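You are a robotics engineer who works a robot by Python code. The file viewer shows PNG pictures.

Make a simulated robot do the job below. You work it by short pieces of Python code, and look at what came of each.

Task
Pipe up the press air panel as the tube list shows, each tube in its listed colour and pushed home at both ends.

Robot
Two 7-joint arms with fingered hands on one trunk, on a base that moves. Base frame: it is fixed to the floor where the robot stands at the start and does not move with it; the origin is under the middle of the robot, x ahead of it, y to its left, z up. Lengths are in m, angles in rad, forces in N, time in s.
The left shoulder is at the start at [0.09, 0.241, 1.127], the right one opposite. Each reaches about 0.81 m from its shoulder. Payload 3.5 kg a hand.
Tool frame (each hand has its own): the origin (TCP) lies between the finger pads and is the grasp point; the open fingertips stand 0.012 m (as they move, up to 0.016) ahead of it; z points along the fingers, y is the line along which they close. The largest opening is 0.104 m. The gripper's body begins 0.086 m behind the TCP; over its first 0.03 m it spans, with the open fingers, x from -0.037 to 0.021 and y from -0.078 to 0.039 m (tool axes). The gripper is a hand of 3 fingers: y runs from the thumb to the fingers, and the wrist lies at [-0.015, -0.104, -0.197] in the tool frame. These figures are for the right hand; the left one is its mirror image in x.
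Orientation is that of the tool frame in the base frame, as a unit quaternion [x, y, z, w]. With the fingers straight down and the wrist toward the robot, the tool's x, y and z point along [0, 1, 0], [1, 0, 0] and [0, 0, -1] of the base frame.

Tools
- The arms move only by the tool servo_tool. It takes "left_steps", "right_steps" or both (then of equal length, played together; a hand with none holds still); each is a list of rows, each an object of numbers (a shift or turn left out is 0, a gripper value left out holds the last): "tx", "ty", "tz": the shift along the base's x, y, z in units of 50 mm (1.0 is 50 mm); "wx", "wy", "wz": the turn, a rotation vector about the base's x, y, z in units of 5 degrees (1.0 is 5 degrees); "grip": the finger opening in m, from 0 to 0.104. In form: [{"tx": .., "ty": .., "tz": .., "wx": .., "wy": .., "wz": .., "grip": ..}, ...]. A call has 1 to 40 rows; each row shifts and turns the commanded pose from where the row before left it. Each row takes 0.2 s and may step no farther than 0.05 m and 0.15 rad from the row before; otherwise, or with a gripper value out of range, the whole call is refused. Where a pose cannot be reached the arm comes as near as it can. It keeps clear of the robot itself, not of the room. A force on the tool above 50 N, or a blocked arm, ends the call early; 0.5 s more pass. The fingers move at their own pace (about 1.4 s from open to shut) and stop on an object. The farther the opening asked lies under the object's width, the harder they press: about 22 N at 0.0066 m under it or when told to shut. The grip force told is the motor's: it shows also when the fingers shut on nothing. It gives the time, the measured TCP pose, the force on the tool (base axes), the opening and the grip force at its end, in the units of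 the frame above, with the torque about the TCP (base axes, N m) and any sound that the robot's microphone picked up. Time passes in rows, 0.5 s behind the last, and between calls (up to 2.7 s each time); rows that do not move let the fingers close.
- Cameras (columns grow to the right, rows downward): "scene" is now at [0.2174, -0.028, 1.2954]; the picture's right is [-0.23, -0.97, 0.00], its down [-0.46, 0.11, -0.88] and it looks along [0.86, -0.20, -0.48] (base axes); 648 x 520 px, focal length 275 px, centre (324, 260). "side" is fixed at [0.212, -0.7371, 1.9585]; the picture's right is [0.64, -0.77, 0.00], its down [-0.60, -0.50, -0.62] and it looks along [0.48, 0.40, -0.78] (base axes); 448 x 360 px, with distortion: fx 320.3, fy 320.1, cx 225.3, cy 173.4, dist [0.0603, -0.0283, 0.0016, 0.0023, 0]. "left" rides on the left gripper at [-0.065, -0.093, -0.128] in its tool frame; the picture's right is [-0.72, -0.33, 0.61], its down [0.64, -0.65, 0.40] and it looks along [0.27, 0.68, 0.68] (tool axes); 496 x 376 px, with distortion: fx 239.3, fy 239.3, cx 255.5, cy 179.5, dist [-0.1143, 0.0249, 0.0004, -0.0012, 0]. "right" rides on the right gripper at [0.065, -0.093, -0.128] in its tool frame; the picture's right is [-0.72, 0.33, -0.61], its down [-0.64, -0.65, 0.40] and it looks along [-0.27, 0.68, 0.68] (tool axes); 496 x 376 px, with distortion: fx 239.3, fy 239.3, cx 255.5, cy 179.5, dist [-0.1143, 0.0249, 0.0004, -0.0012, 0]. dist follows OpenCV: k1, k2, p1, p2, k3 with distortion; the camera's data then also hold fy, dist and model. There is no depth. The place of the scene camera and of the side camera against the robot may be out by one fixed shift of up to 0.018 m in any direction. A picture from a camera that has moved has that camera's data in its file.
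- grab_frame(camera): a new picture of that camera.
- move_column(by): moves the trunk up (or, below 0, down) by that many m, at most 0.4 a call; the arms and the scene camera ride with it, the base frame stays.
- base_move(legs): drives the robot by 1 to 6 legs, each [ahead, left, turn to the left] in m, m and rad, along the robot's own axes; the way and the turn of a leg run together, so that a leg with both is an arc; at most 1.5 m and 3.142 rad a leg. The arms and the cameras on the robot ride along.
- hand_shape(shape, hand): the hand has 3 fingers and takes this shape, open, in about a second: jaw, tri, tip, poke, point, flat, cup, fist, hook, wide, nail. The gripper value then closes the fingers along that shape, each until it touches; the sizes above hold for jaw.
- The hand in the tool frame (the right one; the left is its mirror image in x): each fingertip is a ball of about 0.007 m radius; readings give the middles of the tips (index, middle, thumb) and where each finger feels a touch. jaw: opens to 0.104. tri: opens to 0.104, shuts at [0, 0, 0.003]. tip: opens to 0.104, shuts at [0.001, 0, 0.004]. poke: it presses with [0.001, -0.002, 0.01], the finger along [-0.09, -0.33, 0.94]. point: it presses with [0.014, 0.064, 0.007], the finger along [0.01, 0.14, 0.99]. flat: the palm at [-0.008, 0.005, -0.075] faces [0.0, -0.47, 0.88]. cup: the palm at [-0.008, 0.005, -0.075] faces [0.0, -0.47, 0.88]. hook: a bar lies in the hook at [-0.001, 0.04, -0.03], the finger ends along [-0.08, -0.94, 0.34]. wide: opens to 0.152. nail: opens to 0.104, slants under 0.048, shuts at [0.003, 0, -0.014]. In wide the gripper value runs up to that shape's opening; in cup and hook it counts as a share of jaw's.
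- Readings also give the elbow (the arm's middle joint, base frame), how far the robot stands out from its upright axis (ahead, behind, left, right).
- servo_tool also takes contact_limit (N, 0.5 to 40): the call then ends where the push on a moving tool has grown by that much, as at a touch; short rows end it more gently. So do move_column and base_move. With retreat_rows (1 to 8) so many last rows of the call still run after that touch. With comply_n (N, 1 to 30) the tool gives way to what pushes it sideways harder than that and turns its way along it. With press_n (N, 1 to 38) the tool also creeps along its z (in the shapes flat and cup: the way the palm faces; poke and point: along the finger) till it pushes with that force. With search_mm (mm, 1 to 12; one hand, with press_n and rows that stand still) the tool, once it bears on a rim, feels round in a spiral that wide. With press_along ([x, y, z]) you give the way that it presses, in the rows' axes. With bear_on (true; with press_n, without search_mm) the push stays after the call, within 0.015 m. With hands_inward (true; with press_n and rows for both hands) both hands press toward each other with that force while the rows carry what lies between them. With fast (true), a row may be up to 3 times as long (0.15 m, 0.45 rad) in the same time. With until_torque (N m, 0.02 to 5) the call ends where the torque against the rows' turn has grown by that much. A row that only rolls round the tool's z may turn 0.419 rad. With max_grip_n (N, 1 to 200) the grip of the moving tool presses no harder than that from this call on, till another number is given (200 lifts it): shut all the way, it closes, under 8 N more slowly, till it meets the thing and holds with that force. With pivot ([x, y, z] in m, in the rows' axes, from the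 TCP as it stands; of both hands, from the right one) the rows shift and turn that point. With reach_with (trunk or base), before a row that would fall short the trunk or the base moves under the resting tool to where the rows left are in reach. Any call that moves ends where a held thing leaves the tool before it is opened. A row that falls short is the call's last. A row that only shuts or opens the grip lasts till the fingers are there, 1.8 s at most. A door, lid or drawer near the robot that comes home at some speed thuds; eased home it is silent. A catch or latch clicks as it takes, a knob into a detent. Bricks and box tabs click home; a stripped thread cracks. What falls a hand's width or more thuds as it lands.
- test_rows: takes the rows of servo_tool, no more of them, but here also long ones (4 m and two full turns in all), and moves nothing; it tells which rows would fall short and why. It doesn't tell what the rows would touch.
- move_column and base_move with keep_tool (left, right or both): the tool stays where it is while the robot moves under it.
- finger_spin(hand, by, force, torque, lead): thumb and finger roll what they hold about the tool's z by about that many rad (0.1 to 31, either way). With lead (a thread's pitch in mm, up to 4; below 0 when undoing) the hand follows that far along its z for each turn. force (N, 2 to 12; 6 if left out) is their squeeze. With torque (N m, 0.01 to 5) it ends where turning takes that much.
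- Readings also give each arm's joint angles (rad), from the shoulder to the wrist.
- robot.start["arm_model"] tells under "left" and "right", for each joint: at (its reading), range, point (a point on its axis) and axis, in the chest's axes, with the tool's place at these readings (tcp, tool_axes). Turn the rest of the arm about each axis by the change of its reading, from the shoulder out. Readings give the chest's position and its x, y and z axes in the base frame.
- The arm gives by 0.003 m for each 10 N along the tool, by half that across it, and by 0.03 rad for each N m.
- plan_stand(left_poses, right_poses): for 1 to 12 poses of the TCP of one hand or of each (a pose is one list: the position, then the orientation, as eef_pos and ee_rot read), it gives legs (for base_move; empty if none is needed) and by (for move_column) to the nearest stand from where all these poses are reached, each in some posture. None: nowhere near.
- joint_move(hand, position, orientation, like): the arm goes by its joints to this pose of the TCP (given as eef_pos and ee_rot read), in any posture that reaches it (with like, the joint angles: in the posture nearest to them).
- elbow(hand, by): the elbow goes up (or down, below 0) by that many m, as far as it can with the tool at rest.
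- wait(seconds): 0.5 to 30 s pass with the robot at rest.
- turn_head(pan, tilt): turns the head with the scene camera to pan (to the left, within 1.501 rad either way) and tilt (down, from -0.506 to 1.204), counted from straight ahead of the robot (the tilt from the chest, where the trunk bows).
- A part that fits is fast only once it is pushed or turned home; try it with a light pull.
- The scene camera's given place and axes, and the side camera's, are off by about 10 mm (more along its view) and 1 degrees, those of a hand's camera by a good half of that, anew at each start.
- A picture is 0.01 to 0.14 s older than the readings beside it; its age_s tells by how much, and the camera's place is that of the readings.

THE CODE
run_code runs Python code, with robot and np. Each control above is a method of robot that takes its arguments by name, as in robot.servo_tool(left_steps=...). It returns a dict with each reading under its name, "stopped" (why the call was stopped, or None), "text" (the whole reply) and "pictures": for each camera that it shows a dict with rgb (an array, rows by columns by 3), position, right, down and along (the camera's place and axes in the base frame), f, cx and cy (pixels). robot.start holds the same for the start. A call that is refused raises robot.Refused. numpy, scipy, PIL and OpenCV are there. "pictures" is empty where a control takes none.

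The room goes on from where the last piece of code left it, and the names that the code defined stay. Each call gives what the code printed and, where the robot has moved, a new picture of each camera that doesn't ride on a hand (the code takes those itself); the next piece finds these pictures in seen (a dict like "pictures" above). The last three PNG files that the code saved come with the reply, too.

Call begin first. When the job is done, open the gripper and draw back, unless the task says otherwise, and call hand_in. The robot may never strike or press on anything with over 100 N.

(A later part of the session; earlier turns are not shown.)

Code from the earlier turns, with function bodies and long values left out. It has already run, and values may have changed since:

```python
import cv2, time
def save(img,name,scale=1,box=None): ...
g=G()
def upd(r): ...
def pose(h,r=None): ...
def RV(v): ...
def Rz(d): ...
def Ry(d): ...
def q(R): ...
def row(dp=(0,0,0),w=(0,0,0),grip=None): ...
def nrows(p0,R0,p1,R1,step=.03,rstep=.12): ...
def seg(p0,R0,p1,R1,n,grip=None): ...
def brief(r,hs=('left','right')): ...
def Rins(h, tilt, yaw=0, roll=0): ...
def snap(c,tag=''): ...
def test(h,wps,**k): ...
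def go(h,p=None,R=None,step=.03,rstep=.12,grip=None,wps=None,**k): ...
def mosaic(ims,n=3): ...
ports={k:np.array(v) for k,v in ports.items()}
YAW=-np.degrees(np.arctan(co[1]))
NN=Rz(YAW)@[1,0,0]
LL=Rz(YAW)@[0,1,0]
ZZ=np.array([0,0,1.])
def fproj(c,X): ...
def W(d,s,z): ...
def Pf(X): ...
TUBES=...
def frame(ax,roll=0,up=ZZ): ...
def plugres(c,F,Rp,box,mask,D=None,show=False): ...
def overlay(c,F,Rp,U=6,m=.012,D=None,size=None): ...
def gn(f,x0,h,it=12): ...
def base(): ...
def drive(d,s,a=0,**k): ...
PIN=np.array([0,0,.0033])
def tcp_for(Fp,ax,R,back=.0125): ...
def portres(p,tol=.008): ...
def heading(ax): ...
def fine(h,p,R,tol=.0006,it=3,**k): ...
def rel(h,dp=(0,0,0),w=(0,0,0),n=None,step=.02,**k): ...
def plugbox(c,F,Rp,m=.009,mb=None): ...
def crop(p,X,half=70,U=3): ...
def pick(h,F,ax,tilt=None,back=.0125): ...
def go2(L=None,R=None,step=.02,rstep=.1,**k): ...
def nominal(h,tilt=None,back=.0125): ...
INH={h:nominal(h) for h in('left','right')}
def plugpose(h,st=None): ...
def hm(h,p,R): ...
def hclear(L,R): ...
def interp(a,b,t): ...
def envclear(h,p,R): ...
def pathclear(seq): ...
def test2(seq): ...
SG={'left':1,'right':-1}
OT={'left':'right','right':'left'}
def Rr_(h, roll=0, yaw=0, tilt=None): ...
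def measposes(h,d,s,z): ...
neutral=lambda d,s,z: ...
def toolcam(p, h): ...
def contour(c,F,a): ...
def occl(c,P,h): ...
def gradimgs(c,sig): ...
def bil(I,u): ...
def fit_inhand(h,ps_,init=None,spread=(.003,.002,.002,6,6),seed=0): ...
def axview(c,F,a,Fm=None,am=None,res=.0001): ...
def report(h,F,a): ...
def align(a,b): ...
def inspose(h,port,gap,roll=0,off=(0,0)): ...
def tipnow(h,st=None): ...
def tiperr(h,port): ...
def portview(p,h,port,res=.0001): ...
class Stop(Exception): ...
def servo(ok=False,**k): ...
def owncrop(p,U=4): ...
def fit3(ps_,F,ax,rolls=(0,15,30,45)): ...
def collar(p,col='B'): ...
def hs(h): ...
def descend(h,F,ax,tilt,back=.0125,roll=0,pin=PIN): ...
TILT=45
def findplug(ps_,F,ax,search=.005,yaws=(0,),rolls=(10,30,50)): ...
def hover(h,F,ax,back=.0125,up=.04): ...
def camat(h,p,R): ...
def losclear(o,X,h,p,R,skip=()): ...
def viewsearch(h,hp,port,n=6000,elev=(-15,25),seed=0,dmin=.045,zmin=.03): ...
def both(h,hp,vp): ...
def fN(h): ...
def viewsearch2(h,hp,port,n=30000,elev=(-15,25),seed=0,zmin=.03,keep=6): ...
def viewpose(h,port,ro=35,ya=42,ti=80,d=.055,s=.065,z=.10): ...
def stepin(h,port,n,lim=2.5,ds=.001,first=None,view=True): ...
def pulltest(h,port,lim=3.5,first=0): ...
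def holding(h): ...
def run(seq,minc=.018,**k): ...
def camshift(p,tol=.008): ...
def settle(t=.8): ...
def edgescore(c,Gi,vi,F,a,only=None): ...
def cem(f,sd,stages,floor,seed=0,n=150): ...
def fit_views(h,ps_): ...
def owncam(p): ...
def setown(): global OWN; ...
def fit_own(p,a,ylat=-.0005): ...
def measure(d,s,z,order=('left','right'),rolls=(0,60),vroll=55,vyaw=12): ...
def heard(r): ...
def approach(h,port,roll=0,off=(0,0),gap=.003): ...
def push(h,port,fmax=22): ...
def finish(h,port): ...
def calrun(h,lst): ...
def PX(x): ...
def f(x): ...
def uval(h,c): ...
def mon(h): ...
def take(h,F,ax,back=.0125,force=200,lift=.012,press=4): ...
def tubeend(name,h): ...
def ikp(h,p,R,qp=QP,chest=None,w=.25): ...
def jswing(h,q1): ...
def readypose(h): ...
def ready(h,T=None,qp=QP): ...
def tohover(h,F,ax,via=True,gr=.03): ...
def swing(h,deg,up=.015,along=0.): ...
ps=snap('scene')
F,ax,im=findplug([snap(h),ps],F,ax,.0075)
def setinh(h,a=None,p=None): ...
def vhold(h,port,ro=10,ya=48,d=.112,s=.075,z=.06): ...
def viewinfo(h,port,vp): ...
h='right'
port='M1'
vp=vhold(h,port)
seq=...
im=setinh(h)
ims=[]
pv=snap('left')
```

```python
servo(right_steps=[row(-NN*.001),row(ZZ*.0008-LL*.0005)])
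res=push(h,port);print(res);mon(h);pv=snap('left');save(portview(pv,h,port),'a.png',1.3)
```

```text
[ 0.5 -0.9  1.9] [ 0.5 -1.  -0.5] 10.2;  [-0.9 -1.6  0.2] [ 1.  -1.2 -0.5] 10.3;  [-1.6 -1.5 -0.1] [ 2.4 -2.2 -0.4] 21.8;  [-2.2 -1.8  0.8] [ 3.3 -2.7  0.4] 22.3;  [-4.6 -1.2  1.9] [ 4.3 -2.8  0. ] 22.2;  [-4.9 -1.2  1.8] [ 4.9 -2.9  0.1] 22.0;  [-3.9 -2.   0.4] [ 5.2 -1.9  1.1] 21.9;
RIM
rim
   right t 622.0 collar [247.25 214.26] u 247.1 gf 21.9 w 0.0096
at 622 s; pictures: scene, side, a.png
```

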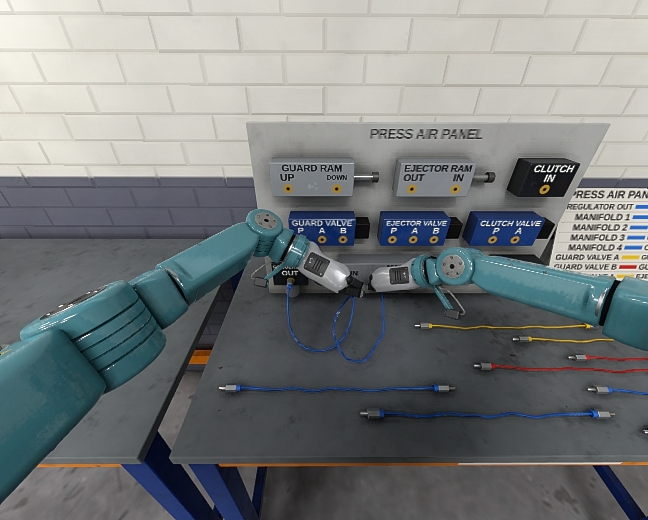

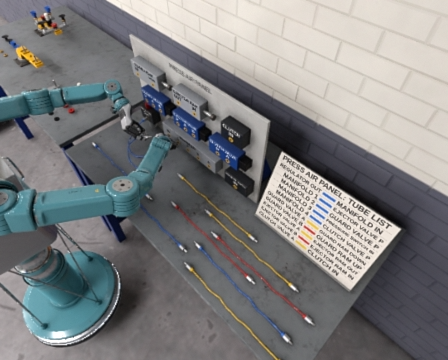

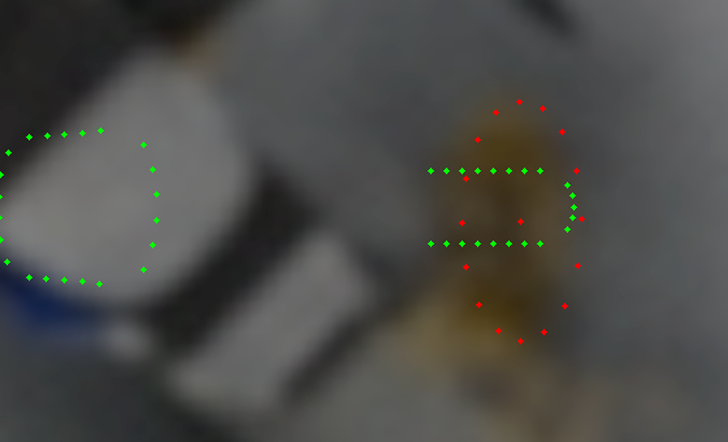

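```python
def push(h,port,fmax=22,f0=None):
    log=[];f=np.zeros(3) if f0 is None else f0;deps=[-tiperr(h,port)[0][0]]
    for i in range(30):
        dep=deps[-1]
        ds=.0015 if (dep<6 and f[0]<1.2) else .0012 if dep<5 else .0022
        lat=np.clip(.00045*np.sign(f[1])*max(abs(f[1])-.5,0),-.001,.001)
        ver=np.clip(.0004*np.sign(f[2])*max(abs(f[2])-.7,0),-.0008,.0008 if dep<4 else 0)
        r=servo(**{h+'_steps':[row(NN*ds/2+LL*lat+ZZ*ver),row(NN*ds/2)]+[row()]*2});f=fN(h);e,_=tiperr(h,port);log.append((e,f));deps.append(-e[0]);print(' ',e,f,round(r[h+'_grip_force']),end=';')
        if any('snap' in x or 'click' in x for x in heard(r)):print();g.ins.append((h,port,log));return 'snap'
        if r.get(h+'_touch') is None: raise Stop('lost plug')
        if (f[0]>4.5 and max(deps)<2) or (f[0]>6.5 and max(deps)<5): print('\nRIM');return 'rim'
        if f[0]>fmax or -e[0]>19: print('\nNO SNAP');return 'nosnap'
    return 'none'
def finish(h,port):
    f=fN(h)
    servo(**{h+'_steps':[row(-NN*max(f[0],0)*.00052/2-ZZ*.0005)]*2+[row()]*2});f=fN(h);print('eased',tiperr(h,port)[0],f)
    ok=False
    for i in range(6):
        r=servo(ok=True,**{h+'_steps':[row(-NN*np.clip((f[0]+3.5)*.0004,.0008,.003))]+[row()]*2});f=fN(h);print('pull',tiperr(h,port)[0],f)
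        if f[0]<-2.5:ok=True;break
        if r['stopped']:print(r['stopped']);break
    servo(**{h+'_steps':[row(NN*.0015*ok),row(grip=.028),row()]})
    return ok
res=push(h,port,f0=np.array([5,-2.6,0]));print(res)
if res=='snap':print(finish(h,port))
mon('left')
```

```text
[-6.5 -1.8  1.9] [ 4.1 -1.1  1.3] 22;  [-7.  -1.7  2.3] [ 7.3 -1.6  0.9] 22;  [-8.5 -1.3  0.9] [10.2 -0.2  1.8] 22;  [-8.5 -1.3  1.3] [12.8 -1.8  2.4] 22;  [-11.1  -0.7   1.1] [17.3 -2.1  2.7] 22;  [-12.1  -1.7   1.6] [17.  -0.2  2.9] 22;  [-13.3  -1.9   1.6] [19.6 -1.3  4.4] 22;SOUND: heard: snap
  [-16.5  -2.1   2.1] [16.2 -0.3  3.9] 22;
snap
eased [-14.5  -2.6   1.6] [2.6 1.3 3.5]
pull [-13.9  -2.    0.6] [-1.6  0.9  2.6]
pull [-13.8  -2.    0.6] [-2.7  1.1  3.3]
True
   left t 633.0 collar [271.07 216.32] u 272.4 gf 10.5 w 0.0137
at 633 s; pictures: scene, side
```

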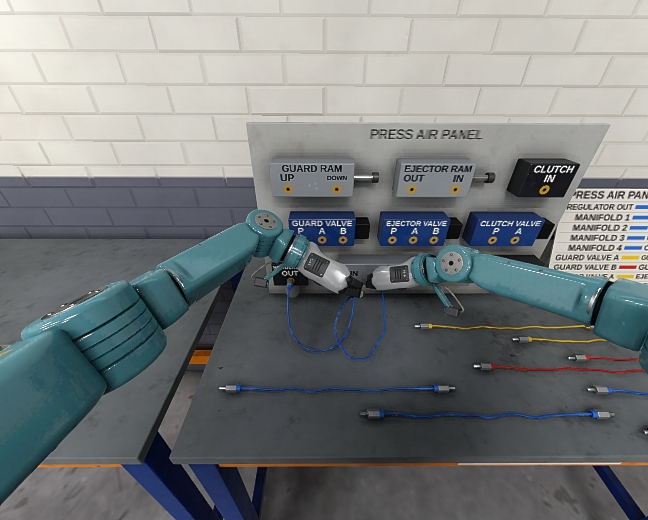

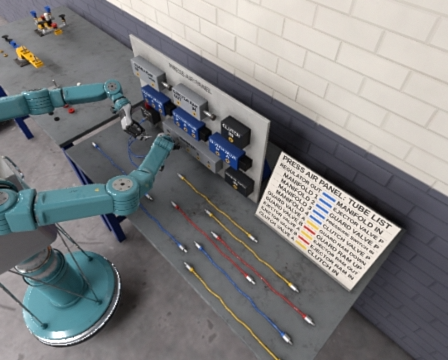

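```python
g.done['M1']='B2'
BIAS={'right':(.0013,0.),'left':(0.,0.)}
def setinh(h,a=None,p=None):
    p=p or snap(h);a=nominal(h)[1] if a is None else a
    F,im=fit_own(p,a);F=F+nominal(h)[2]*BIAS[h][1]+np.array([0,BIAS[h][0],0]);report(h,F,a);INH[h]=(F,a,nominal(h)[2]);return im
def off_(h,dd=0,ds=0,dz=0,R=None):
    p,R0=pose(h);return p-NN*dd+LL*ds+ZZ*dz,(R0 if R is None else R)
h='left';port='EP';vp=viewpose(h,port);viewinfo(h,port,vp)
seq=[((W(.12,.14,1.04),Rr_('left',0,15)),off_('right',.015,-.003,.02)),((W(.11,.10,1.06),Rr_('left',0,0)),(W(.09,-.05,1.03),Rr_('right',10,10))),(inspose(h,port,.018),viewpose(h,port,s=.10)),(None,vp)]
print(pathclear(seq),test2(seq));run(seq,step=.03,rstep=.13)
im=setinh(h);approach(h,port,gap=.002);ims=[];mon(h);pv=snap('right')
save(np.hstack([portview(pv,h,port),cv2.resize(im,(635,340))]),'a.png',1.3);save(pv['rgb'],'b.png',1.5);print(tiperr(h,port),fN(h))
```

```text
view px [ 89. 248.] D 0.224 cam [ 0.1182 -0.1581  1.0792] los 0.049 0.005 clear 0.026
[[0.035 0.007 0.069 0.152]
 [0.042 0.022 0.089 0.154]
 [0.055 0.036 0.155 0.141]
 [0.032 0.036 0.179 0.119]] every row is in reach
left  (11 rows)
left tip vs nominal (fwd,left,up) mm [ 1.2 -0.5 -1.6] yaw 0.0 pitch up 0.0
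approach err [0.5 0.7 0.2] [0.4 0.5 0.4] [-0.3  0.1]
   left t 642.0 collar [266.31 218.93] u 266.3 gf 10.0 w 0.0146
(array([ 2.9,  0.7, -0.8]), array([-0.3,  0.1])) [ 0.6 -0.6 -1. ]
at 642 s; pictures: scene, side, a.png, b.png
```

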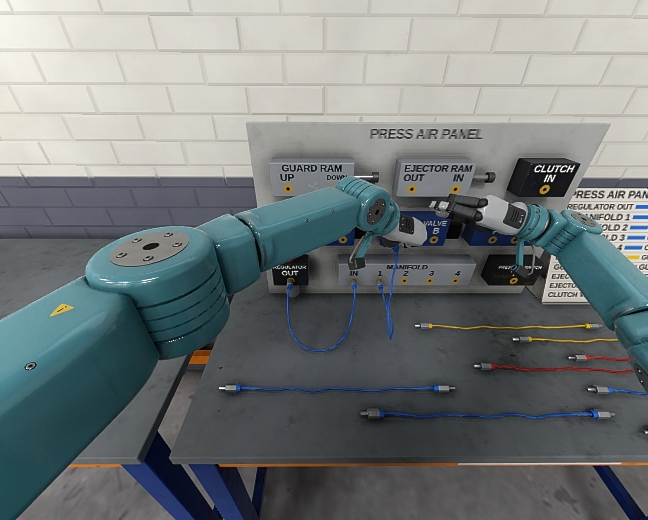

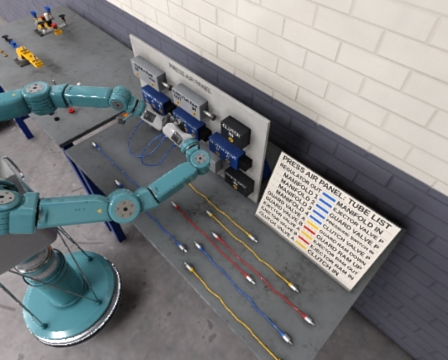

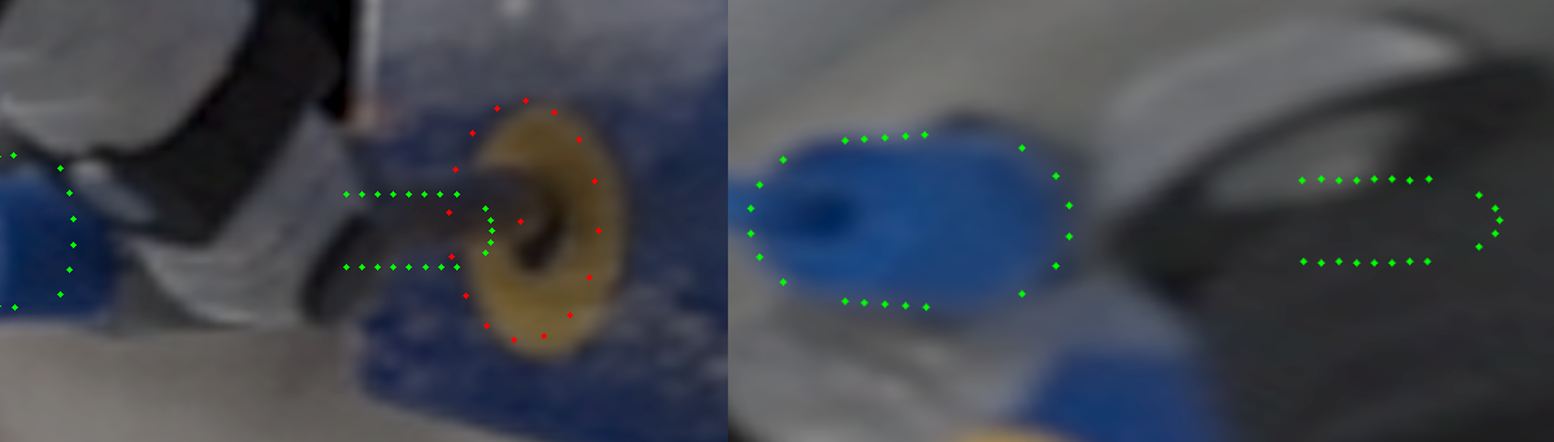

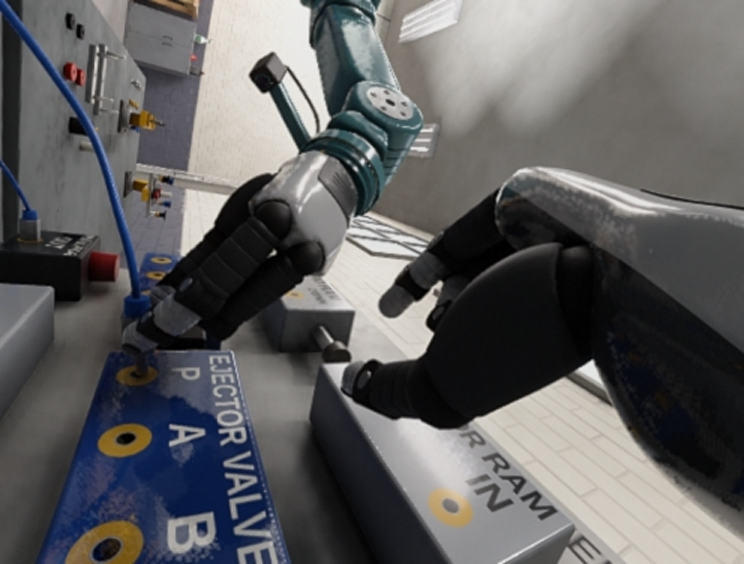

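```python
def nudge(h,port,dz=0.,dl=0.,pitch=0.,back=.001):
    # dz, dl: wanted shift of the tip; pitch: degrees the plug is seen pitched up (removed about the tip)
    p,R=pose(h);t,a=tipnow(h);Q=RV(LL*np.radians(pitch));dp=t+Q@(p-t)-p+ZZ*dz+LL*dl
    servo(**{h+'_steps':[row(-NN*back)]+[row(dp/2,LL*np.radians(pitch)/2)]*2+[row()]})
    F,a0,u=INH[h];tt=F+a0*.013-R.T@(ZZ*dz+LL*dl);a1=R.T@(Q.T@a);INH[h]=(tt-a1*.013,a1,u)
nudge(h,port,-.0018,0,4,back=.0005);a=portview(snap('right'),h,port)
res=push(h,port);print(res);b=portview(snap('right'),h,port);save(np.hstack([a,b]),'a.png',1.3)
if res=='snap':print(finish(h,port))
```

```text
[ 1.6 -0.4 -0.1] [-0.2  0.3 -0.1] 10;  [-0.7 -1.1 -0.4] [ 0.2  0.5 -0. ] 10;  [-1.5 -0.7 -0.6] [ 0.8  0.8 -0.1] 10;  [-3.8 -0.5  0.2] [1.7 1.  0. ] 10;  [-4.1  0.5  1.2] [ 2.1 -0.1 -0.3] 20;  [-4.3  0.7  1.6] [ 3.  -0.5  0. ] 21;  [-4.3  0.8  1.7] [ 3.2 -0.6 -0.6] 22;  [-4.3  0.8  1.7] [ 2.3 -1.  -0. ] 22;  [-4.8  2.   1.6] [ 2.  -0.6  0. ] 10;  [-5.3  1.8  1.7] [ 2.  -0.5 -0.3] 18;  [-7.1  1.7 -0.1] [ 1.9 -0.7 -0.1] 12;  [-7.3  2.2  2.9] [ 1.8 -1.   0.5] 13;  [-6.2  0.7  6.4] [ 2.9 -0.9  8.7] 13;  [-7.9  2.4  4.4] [ 2.7 -1.6  6. ] 5;  [-8.4  2.3  4.3] [ 3.6 -1.   6.2] 5;  [-8.7  2.3  4. ] [ 3.5 -1.1  6.8] 5;  [-9.   2.5  3.9] [ 4.4 -1.4  6.5] 5;  [-10.4   1.4   4.9] [ 4.4 -1.5  6.5] 4;  [-10.6   1.3   4.7] [ 3.  -1.8  5.7] 5;  [-10.8   1.4   4.8] [ 4.2 -1.9  6.8] 5;  [-10.7   1.6   4.8] [ 4.5 -2.1  6.2] 6;  [-11.    2.4   4.5] [ 3.1 -3.4  6.6] 5;  [-11.7   2.4   5. ] [ 3.6 -3.   5.6] 5;  [-11.6   2.3   4.8] [ 1.4 -3.8  5.1] 5;  [-11.8   2.4   4.9] [ 2.8 -3.5  6. ] 4;  [-11.7   2.5   4.6] [ 2.8 -3.2  5.5] 5;  [-11.7   2.5   4.6] [ 3.5 -3.8  5.6] 5;  [-11.7   2.5   4.6] [ 2.6 -3.8  6.4] 5;  [-12.    2.2   4.7] [ 4.  -3.6  5.6] 5;  [-12.    2.2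   4.7] [ 4.7 -2.1  5.7] 5;none
at 670 s; pictures: scene, side, a.png
```

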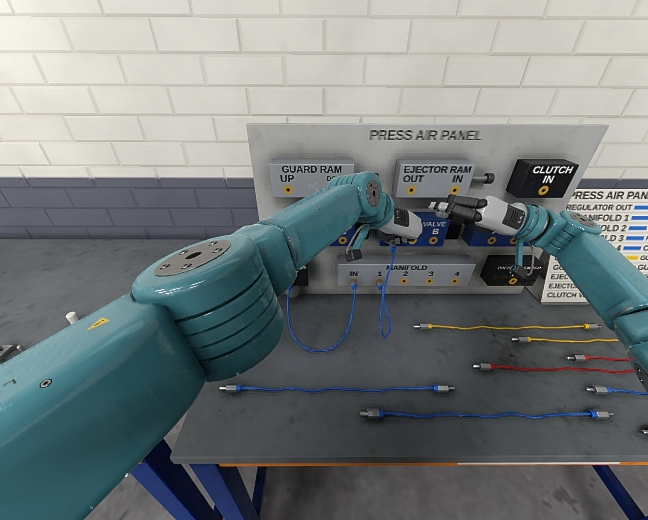

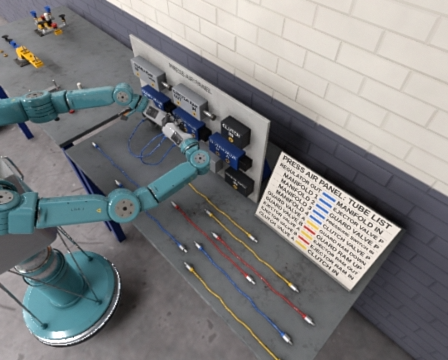

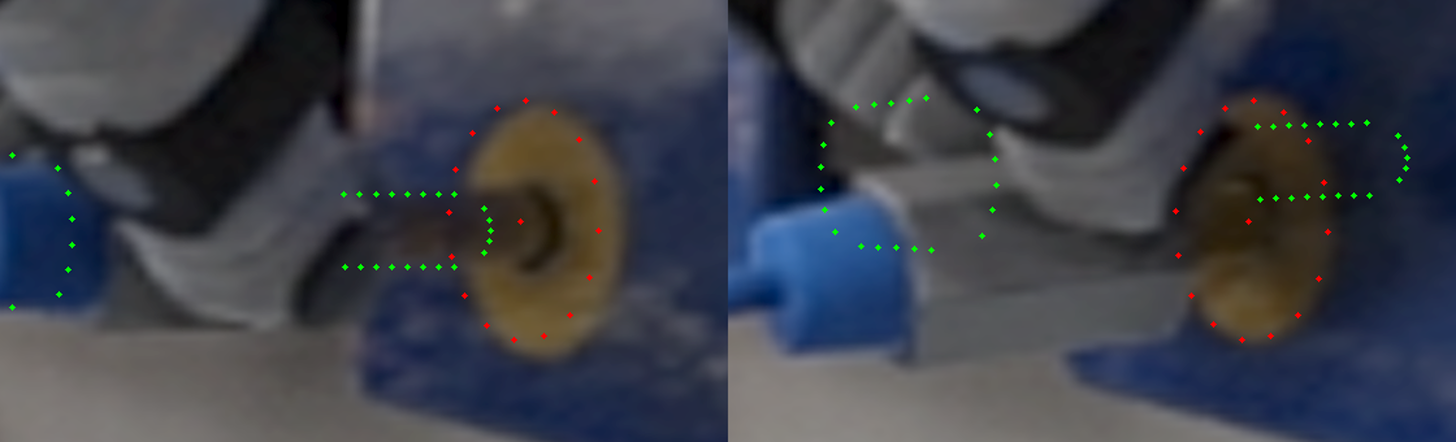

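```python
print(g.last['text']);pv=snap('right');pl=snap('left');save(np.hstack([pv['rgb'],pl['rgb']]),'a.png',1.6)
```

```text
time: 669.8
left_eef_pos: [0.8426, 0.0346, 1.071]
left_ee_rot: [0.929, -0.043, 0.365, 0.031]
left_ft_force: [-4.9, -1.6, 5.7]
left_moment: [-0.06, 0.03, -0.06]
left_gripper_width: 0.0134
left_grip_force: 4.9
left_shape: tip
left_fingertips: [[-0.0006, 0.0099, 0.0023], [0.0084, -0.0029, -0.0526], [0.002, -0.0072, 0.0006]]
left_touch: [[-0.0031, 0.0068, 0.0061], -, [-0.0023, -0.004, 0.0063]]
left_joint angles: [1.641, -0.407, -1.297, 0.211, 1.6, -0.668, -1.368]
left_elbow: [0.5026, 0.3161, 1.2261]
left hand out of reach, approached as far as the arm can: row 1 (row 1: joint 2 at its end (1 is at the shoulder); short by 0.003 m and 0.0 rad)
right_eef_pos: [0.7958, -0.0253, 1.1637]
right_ee_rot: [-0.042, 0.756, 0.409, 0.51]
right_ft_force: [-0.3, 0.3, 0.5]
right_moment: [-0.05, 0.0, -0.04]
right_gripper_width: 0.0272
right_grip_force: 0.0
right_shape: tip
right_fingertips: [[0.0001, 0.022, 0.0032], [-0.0098, -0.0038, -0.0472], [0.0001, -0.0219, 0.0033]]
right_joint angles: [1.216, 0.511, -0.483, 0.684, 2.452, -1.456, -2.435]
right_elbow: [0.4425, -0.1509, 1.125]
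left joints allow a turn about the tool's z of: [0.0, 0.0]
trunk travel left (down, up): [-0.323, 0.431]
robot x, y, heading: [0.1703, 0.2553, -0.101]
stands out: [0.708, 0.24, 0.309, 0.478]
chest position: [0.2079, 0.2502, 1.2294]
chest axes: [[0.989, -0.1003, -0.1087], [0.1009, 0.9949, 0.0003], [0.1081, -0.0112, 0.9941]]
head pan, tilt: [0.0, 0.6]
at 670 s; pictures: a.png
```

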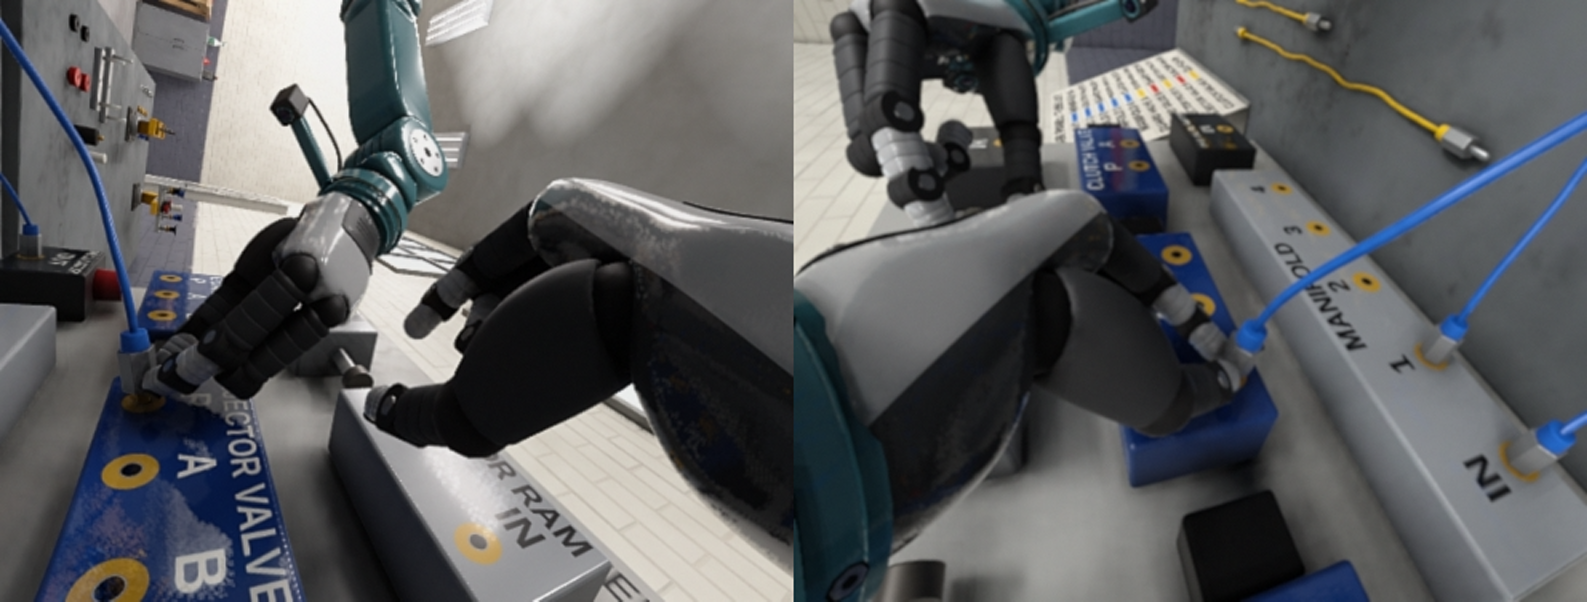

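```python
def servo(ok=False,**k):
    r=robot.servo_tool(**k);upd(r);g.last=r
    for ln in r['text'].split('\n'):
        if 'heard' in ln.lower():print('SOUND:',ln)
        if 'out of reach' in ln or 'fall short' in ln or 'fell short' in ln:
            print('REACH:',ln)
            if not ok: raise Stop('reach')
    if r['stopped'] and not ok and 'as much as was asked' not in r['stopped']:
        raise Stop(r['stopped'])
    return r
p,R=pose(h);print('pin now',((Pf(p+R@PIN)-Pf(ports[port]))*1000).round(1))
tgt=ports[port]-NN*.0195+LL*.001-ZZ*.0045-R@PIN;d=tgt-p;print(d)
ims=[]
servo(ok=True,left_steps=[row(-NN*.001+ZZ*.0005,grip=.026),row(-NN*.003),row((d+NN*.004-ZZ*.0005)/2),row((d+NN*.004-ZZ*.0005)/2)]);hs(h)
p,R=pose(h);print('pin now',((Pf(p+R@PIN)-Pf(ports[port]))*1000).round(1));pl=mon(h)
pv=snap('right');save(np.hstack([portview(pv,h,port),cv2.resize(ims[0],(264,340))]),'a.png',1.5)
```

```text
pin now [14.6  1.7  5.4]
[-0.0049 -0.0002 -0.0099]
left t 671.1 dsz [0.0199 0.0375 1.0585] F [0.5, 0.3, -0.1] w 0.0305 gf 0.1 touch None
pin now [17.6  6.2 -7.1]
   left t 671.1 collar [261.32 210.5 ] u 265.6 gf 0.1 w 0.0305
at 671 s; pictures: scene, side, a.png
```

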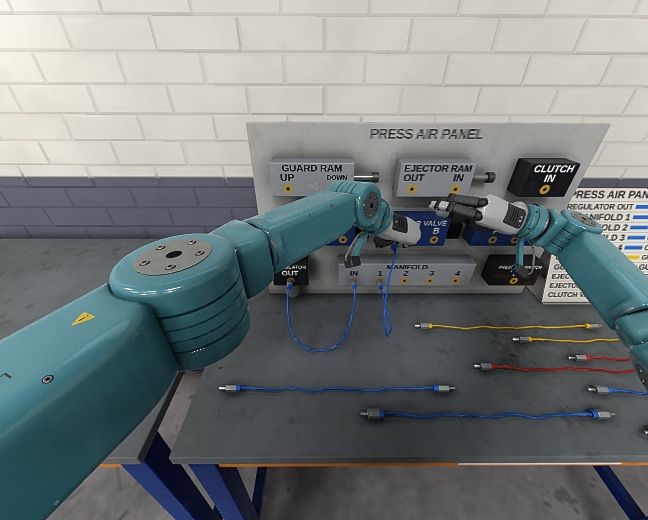

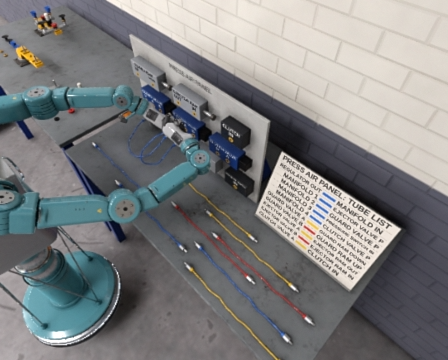

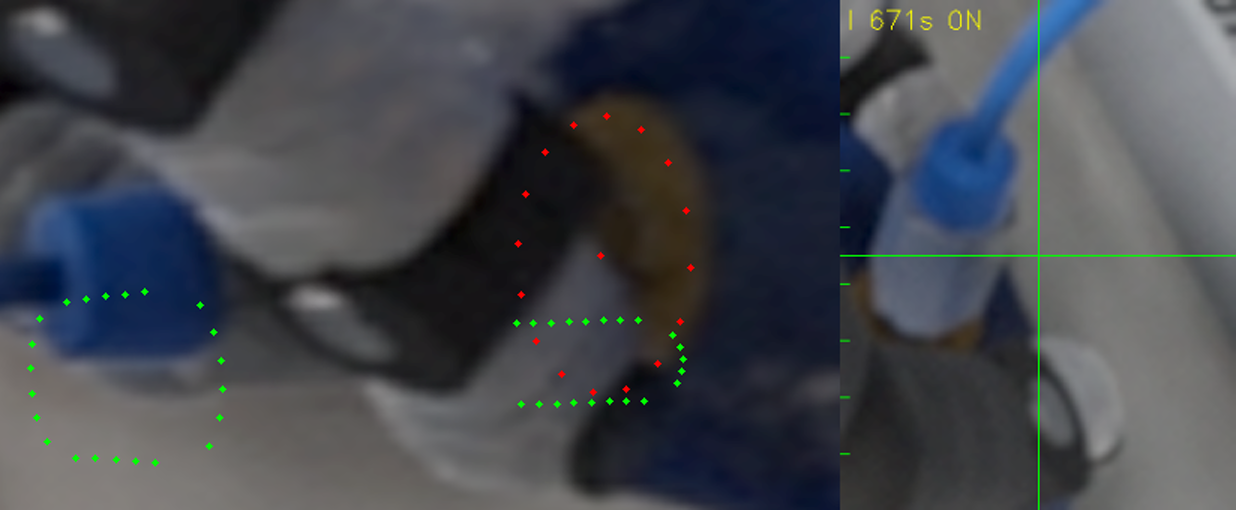

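```python
run([(off_('left',.003,-.004,.008),off_('right',.03,-.04,0))]);run([(off_('left',.06,.0,.04),off_('right',.06,-.05,0))]);run([((W(.16,.17,1.12),Rr_('left',0,0)),(W(.18,-.06,1.14),Rr_('right',20,20,55)))],step=.035,rstep=.14)
drive(.645,.02);brief(g.st)
vp=viewpose(h,port);R=Rr_(h,0);pg=ports[port]-NN*.02-ZZ*.0028-R@PIN
seq=[((pg-NN*.04+ZZ*.04,R),viewpose(h,port,s=.12,d=.08))]
print(pathclear(seq),test2(seq+[((pg+NN*.02,R),vp)]));run(seq,step=.03,rstep=.13);settle()
pv=snap('right');save(portview(pv,h,port),'a.png',1.5);save(pv['rgb'],'b.png',1.5);brief(g.st)
```

```text
base [0.6478 0.0239 0.2461]
left p [0.7611, 0.0214, 1.1187] F [0.2, -0.2, -0.5] M [0.01, 0.01, 0.04] w 0.0282 gf 0.1 q [1.876, 0.49, -1.66, 1.859, 1.066, -0.75, -0.173]
right p [0.7172, -0.2088, 1.1411] F [0.5, 0.1, -0.6] M [0.02, 0.02, 0.04] w 0.0272 gf 0.2 q [0.777, 1.014, -0.33, 1.738, 2.152, -1.054, -1.791]
[[0.06  0.051 0.179 0.136]] every row is in reach
left  (5 rows)
left p [0.7959, 0.0369, 1.1036] F [-0.4, -0.9, 0.2] M [0.03, 0.02, -0.02] w 0.0282 gf 0.1 q [1.84, 0.511, -1.688, 1.74, 1.157, -0.653, -0.349]
right p [0.7665, -0.0784, 1.1631] F [0.5, 0.7, 0.6] M [-0.01, -0.01, 0.0] w 0.0272 gf 0.0 q [0.785, 0.52, -0.323, 1.546, 2.246, -1.014, -2.135]
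at 679 s; pictures: scene, side, a.png, b.png
```

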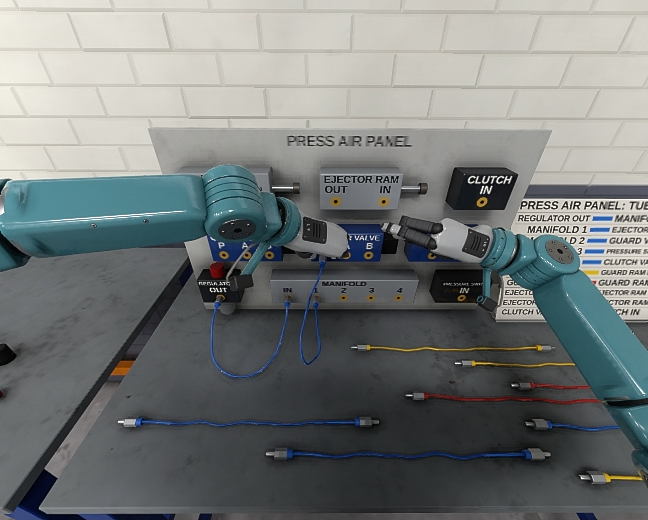

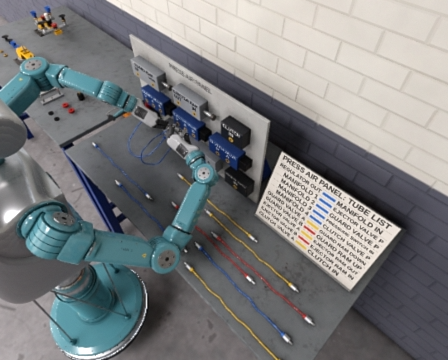

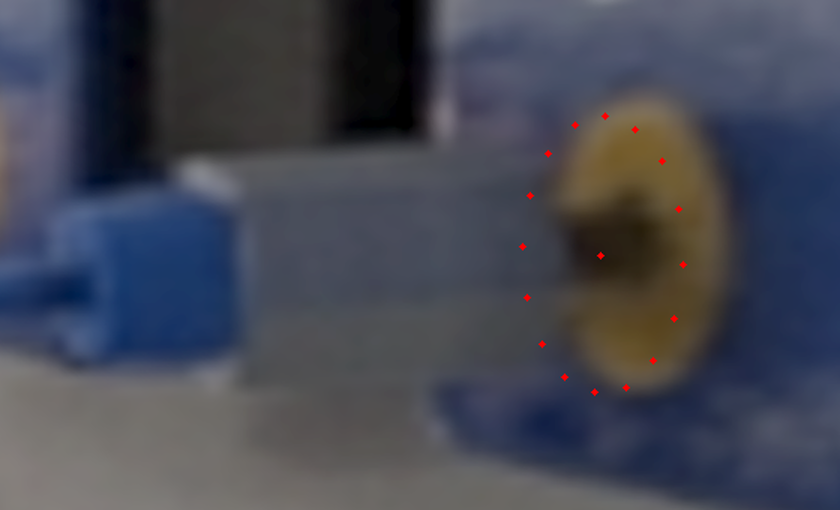

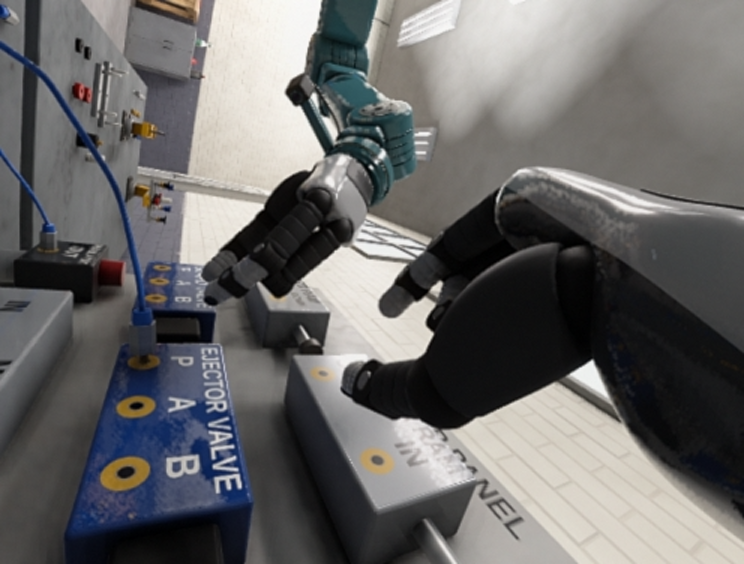

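```python
pg=ports[port]-NN*.022-ZZ*.0034-R@PIN
go(h,pg-NN*.012+ZZ*.014,R,step=.012);settle(.5);e=pg-pose(h)[0]
servo(left_steps=[row(e/3)]*3+[row()]*2,contact_limit=3);p,_=pose(h);print('pin',((Pf(p+R@PIN)-Pf(ports[port]))*1000).round(1));ims=[];mon(h)
servo(left_steps=[row(grip=0.),row(),row()]);print(fN(h));mon(h)
servo(left_steps=[row(ZZ*.001),row(),row()]);print(fN(h));mon(h)
im=setinh(h);print(tiperr(h,port));save(mosaic(ims,3),'a.png')
res=push(h,port,f0=fN(h));print(res);b=portview(snap('right'),h,port);save(b,'b.png',1.3)
if res=='snap':print(finish(h,port))
```

```text
pin [21.5 -0.9 -2.6]
   left t 682.1 collar [263.57 220.71] u 262.7 gf 0.1 w 0.0282
[-0.3  0.2  0.2]
   left t 684.0 collar [268.59 218.44] u 268.9 gf 22.5 w 0.0126
[-0.2  1.3 -0.1]
   left t 684.7 collar [268.65 218.2 ] u 269.0 gf 21.7 w 0.0126
left tip vs nominal (fwd,left,up) mm [ 2.6 -0.5  0.7] yaw 0.0 pitch up 0.0
(array([-6.5,  1.2, -2. ]), array([0.5, 0.2]))
  [-6.9  0.2 -0.4] [1.7 1.  0.1] 22;  [-9.9  1.9  0.1] [ 5.3 -0.2 -0.2] 23;  [-10.4  -0.5  -0.2] [ 6.3 -0.1 -0.4] 22;  [-11.2  -1.4   0.1] [ 8.8  0.  -0.2] 22;  [-12.2  -1.4  -0.2] [11.3 -0.2  0.4] 22;SOUND: heard: snap
  [-14.5  -0.2  -0.4] [ 9.3 -0.1  0.6] 22;
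snap
eased [-14.4   0.1  -0.4] [ 3.5 -0.3  1.6]
pull [-13.5  -0.   -1.8] [-1.9 -0.8  0.8]
pull [-13.3   0.1  -1.8] [-4.1 -0.7  2.2]
True
at 695 s; pictures: scene, side, a.png, b.png
```

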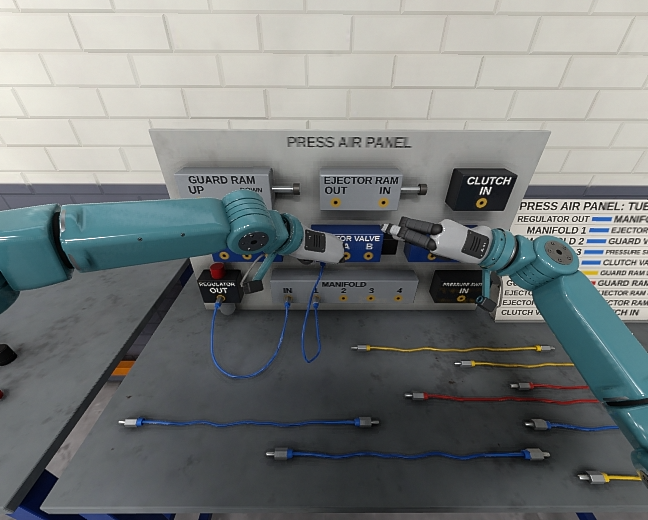

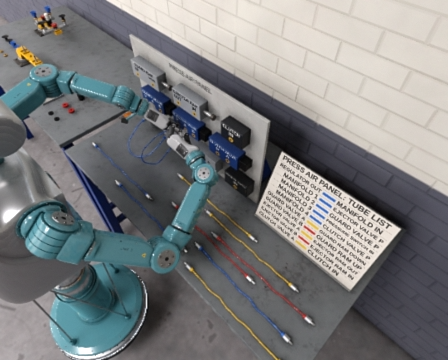

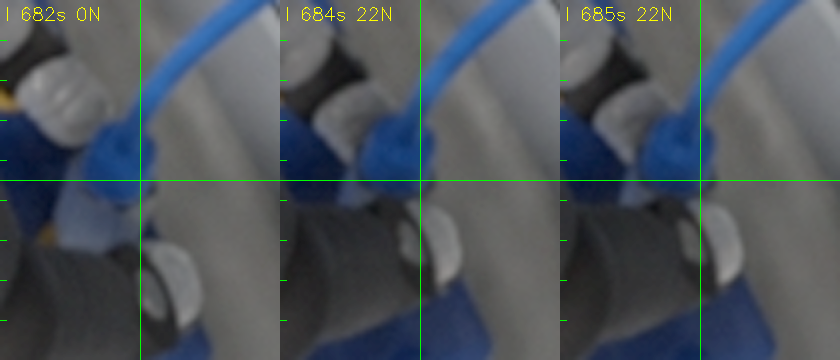

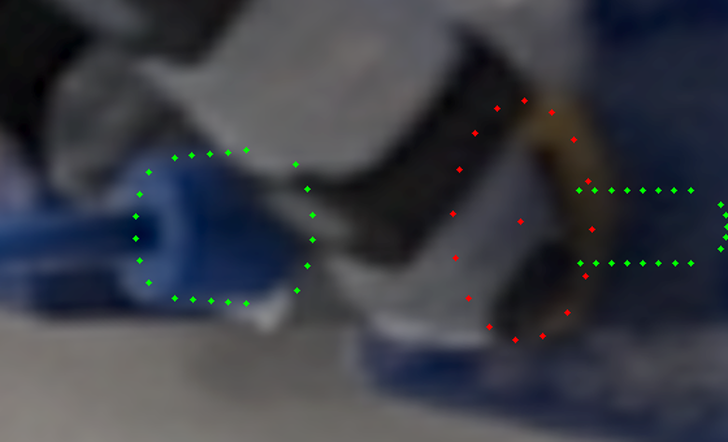

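```python
g.done['EP']='B2'
run([(off_('left',.012,.002,.02),off_('right',.04,-.05,0))]);run([(off_('left',.06,.03,.04),None)]);settle(.5)
save(portview(snap('right'),'left','EP'),'c.png')
run([((W(.17,.22,1.13),Rr_('left',0,0)),(W(.17,-.16,1.13),Rr_('right',0,0)))],step=.035,rstep=.14)
def stand(name,ahead=.505):
    (d0,s0),(d1,s1)=TUBES[name];drive((d0+d1)/2+ahead,max((s0+s1)/2,-.52))
stand('B3');ready('left');ready('right')
def grab(name,h,search=.005,press=6):
    ps=snap('scene');F,ax=tubeend(name,h)
    tohover(h,F,ax);F,ax,im=findplug([snap(h),ps],F,ax,search);fims.append(im);take(h,F,ax,press=press)
ims=[];fims=[]
grab('B3','right');swing('right',40);settle(.3);grab('B3','left',.0075);mon('right')
save(np.hstack(fims),'a.png');save(mosaic(ims,7),'b.png',.85)
```

```text
base [0.7514 0.1685 0.2461]
left [ 1.43  1.31 -1.34  2.33  0.89 -0.82 -0.24] 0.0 [0.2466 0.1962 0.289  1.2106]
[1.417, 1.312, -1.321, 2.337, 0.895, -0.824, -0.241]
right [ 1.43  1.32 -1.34  2.34  0.89 -0.82 -0.23] 0.0 [0.2461 0.1962 0.3305 1.1606]
[1.356, 1.312, -1.257, 2.342, 0.895, -0.838, -0.25]
plug [array([ 0.2453, -0.0551]), array([ 0.2444, -0.0538])] yaw -90.1 roll -24 e 9.4
touch at [ 0.7 -0.4 -1.7] True [None, None, [0.0033, -0.0256, 0.0123]] 0.0301
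pressed [ 1.3 -0.3 -1.3] [-0.1  0.4  4.4] 0.0318
[-0.8  0.2  5.6]
   right t 714.1 collar [249.64 212.48] u 248.6 gf 4.0 w 0.0053
   right t 716.2 collar [249.19 212.58] u 248.2 gf 10.4 w 0.0056
Traceback (most recent call last):
  File "code82", line 13, in <module>
    grab('B3','right');swing('right',40);settle(.3);grab('B3','left',.0075);mon('right')
    ~~~~^^^^^^^^^^^^^^
  File "code82", line 11, in grab
    tohover(h,F,ax);F,ax,im=findplug([snap(h),ps],F,ax,search);fims.append(im);take(h,F,ax,press=press)
                                                                               ~~~~^^^^^^^^^^^^^^^^^^^^
  File "code67", line 20, in take
    if g.st[h+'_gripper_width']<.007: raise Stop('no plug in hand')
                                      ^^^^^^^^^^^^^^^^^^^^^^^^^^^^^
Stop: no plug in hand
at 716 s; pictures: scene, side, c.png
```

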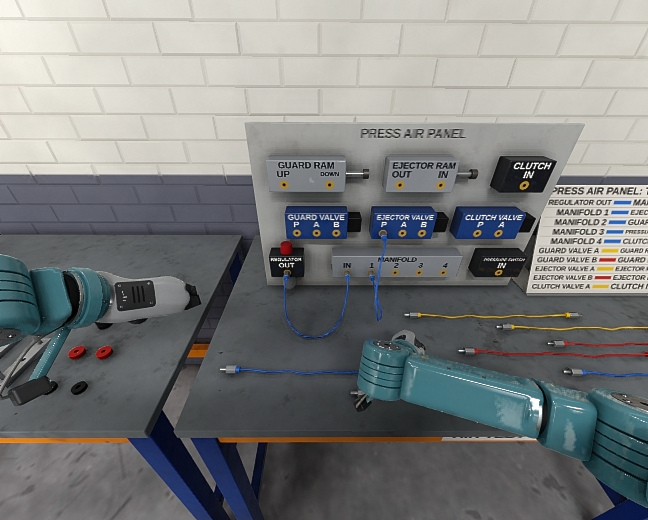

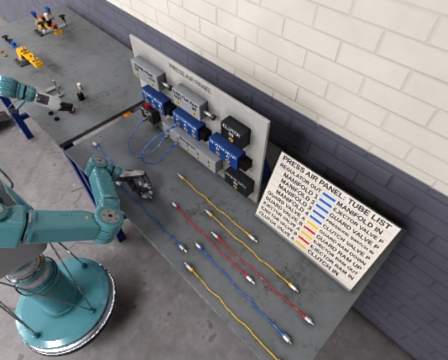

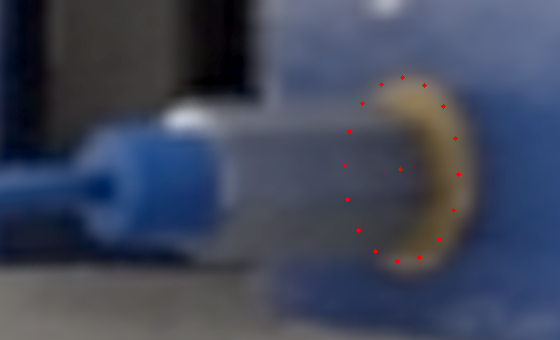

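```python
hs('right');print(g.st['right_fingertips'])
old=[p for p in g.pics if p['cam']=='right' and 585<p['st']['time']<616 and p['st']['right_grip_force']>5]
save(mosaic(ims+[owncrop(p) for p in (old[0],old[2],old[-1])],6),'b.png');save(np.hstack(fims),'a.png')
```

```text
right t 716.2 dsz [ 0.2448 -0.0412  0.8817] F [-0.2, 0.6, -0.1] w 0.0056 gf 10.4 touch [[0.0003, 0.0075, 0.0051], None, [0.0006, -0.007, 0.0027]]
[[0.0009, 0.0129, 0.0045], [-0.0092, -0.0022, -0.0583], [0.0011, -0.0131, 0.0034]]
at 716 s; pictures: b.png, a.png
```

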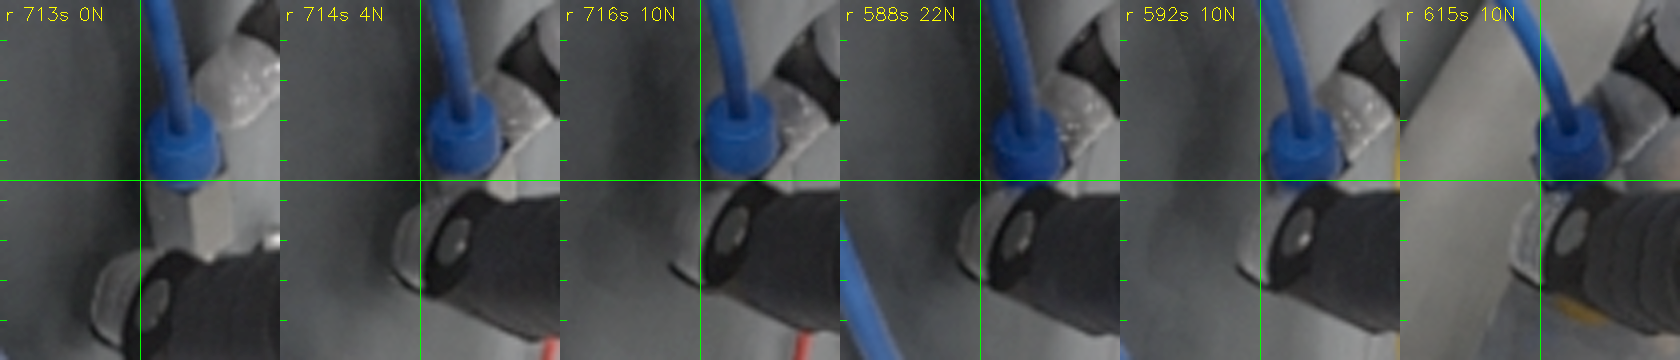

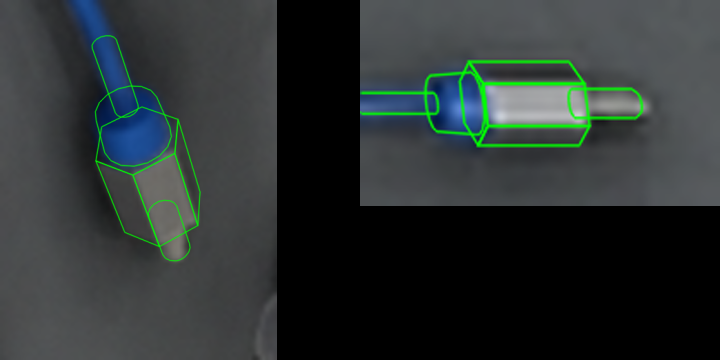

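```python
def gap(h): t=np.array(g.st[h+'_fingertips']);return t[0,1]-t[2,1]
def holding(h): 
    t=g.st.get(h+'_touch');return g.st[h+'_grip_force']>1.5 and .019<gap(h)<.033 and t is not None and t[0] is not None and t[2] is not None
def take(h,F,ax,back=.0137,force=200,lift=.012,press=4.5):
    R=Rins(h,TILT,heading(ax));pg=tcp_for(F,ax,R,back)
    p0,R0=pose(h);mid=np.r_[pg[:2],pg[2]+.025]
    n=nrows(p0,R0,mid,R,.012,.08)
    servo(**{h+'_steps':seg(p0,R0,mid,R,n)+[row([0,0,-.007])]*2+[row()]})
    e=pg+[0,0,.011]-pose(h)[0]
    r=servo(**{h+'_steps':[row(e*[.6,.6,1])]+[row([0,0,-.0033])]*3+[row([0,0,-.001])]*8},contact_limit=2.5)
    dz=pose(h)[0][2]-pg[2]
    print('touch at',((pose(h)[0]-pg)*1000).round(1),bool(r['stopped']),r.get(h+'_touch'))
    if dz>.0015 or not r['stopped']: raise Stop('touch height unexpected')
    r=servo(**{h+'_steps':[row()]*4},press_n=press,press_along=[0,0,-1])
    servo(**{h+'_steps':[row(grip=0.),row(),row(),row()]},max_grip_n=force);print(fN(h));mon(h)
    servo(**{h+'_steps':[row([0,0,.002])]*2+[row([0,0,(lift-.004)/2])]*2+[row()]});g.own[h]=mon(h)
    if not holding(h): raise Stop('no plug in hand')
_fp=findplug
def grab(name,h,search=.005,press=4.5):
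    ps=snap('scene');F,ax=tubeend(name,h)
    tohover(h,F,ax);ph=snap(h);F,ax,im=findplug([ph,ps],F,ax,search);fims.append(im)
    F2,_,_=findplug([ps],F,ax,0.,rolls=(30,))
    if np.linalg.norm(F2-F)<.004:F=F+ax*((F2-F)@ax)*.5
    take(h,F,ax,press=press)
def premeas(h,d,s,z):
    # viewer at (d,s,z); viewed hand h farther back, higher and to its own side
    return both(h,(W(d+.085,s+SG[h]*.11,z+.07),Rr_(h,0,0)),(W(d,s,z),Rr_(OT[h],0,0)))
def fit_side(h,p):
    F0,a0,u0=nominal(h);B=frame(a0,0,u0);c=toolcam(p,h);Cn=F0-a0*.006
    def un(x):
        a=B@Ry(x[2])@[1,0,0];return Cn+a0*x[0]+u0*x[1]+a*.008,a
    vi=~occl(c,contour(c,F0,a0)[3],h)
    x=cem(lambda x,Gi:edgescore(c,Gi,vi,*un(x)),[.0025,.0025,5],[(gradimgs(c,1.3),5),(gradimgs(c,.6),5)],np.array([.00005,.00005,.1]))
    F,a=un(x);report(h,F,a);return a,axview(c,F,a,F,a)
ims=[];fims=[]
swing('right',40);settle(.3);grab('B3','left',.0075);mon('right')
def liftseq(name):
    (d0,s0),(d1,s1)=TUBES[name];dc,sc=(d0+d1)/2,(s0+s1)/2
    return [((W(dc-.01,sc+.145,.96),Rr_('left',0,-55)),(W(dc-.01,sc-.185,.96),Rr_('right',0,-25))),((W(dc-.03,sc+.07,1.03),Rr_('left',0,-15)),(W(dc,sc-.11,1.06),Rr_('right',0,-5)))]
b=base();seq=liftseq('B3')+[premeas('right',b[0]-.555,b[1]+.055,1.08)]
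print(pathclear(seq),test2(seq));run(seq,step=.03,rstep=.13);settle(.5);mon('right');mon('left')
pv=g.pics[-1];a,im=fit_side('right',pv);save(np.hstack([cv2.resize(pv['rgb'],(792,600)),cv2.resize(im,(1120,600))]),'a.png',.85);save(mosaic(ims,5),'b.png')
```

```text
go: off by 0.0041 0.006
Traceback (most recent call last):
  File "code84", line 37, in <module>
    swing('right',40);settle(.3);grab('B3','left',.0075);mon('right')
                      ~~~~~~^^^^
  File "code60", line 2, in settle
    def settle(t=.8): return upd(robot.wait(seconds=t))
                                 ~~~~~~~~~~^^^^^^^^^^^
Refused: 0.3 is not a number from 0.5 to 30
at 719 s; pictures: scene, side
```

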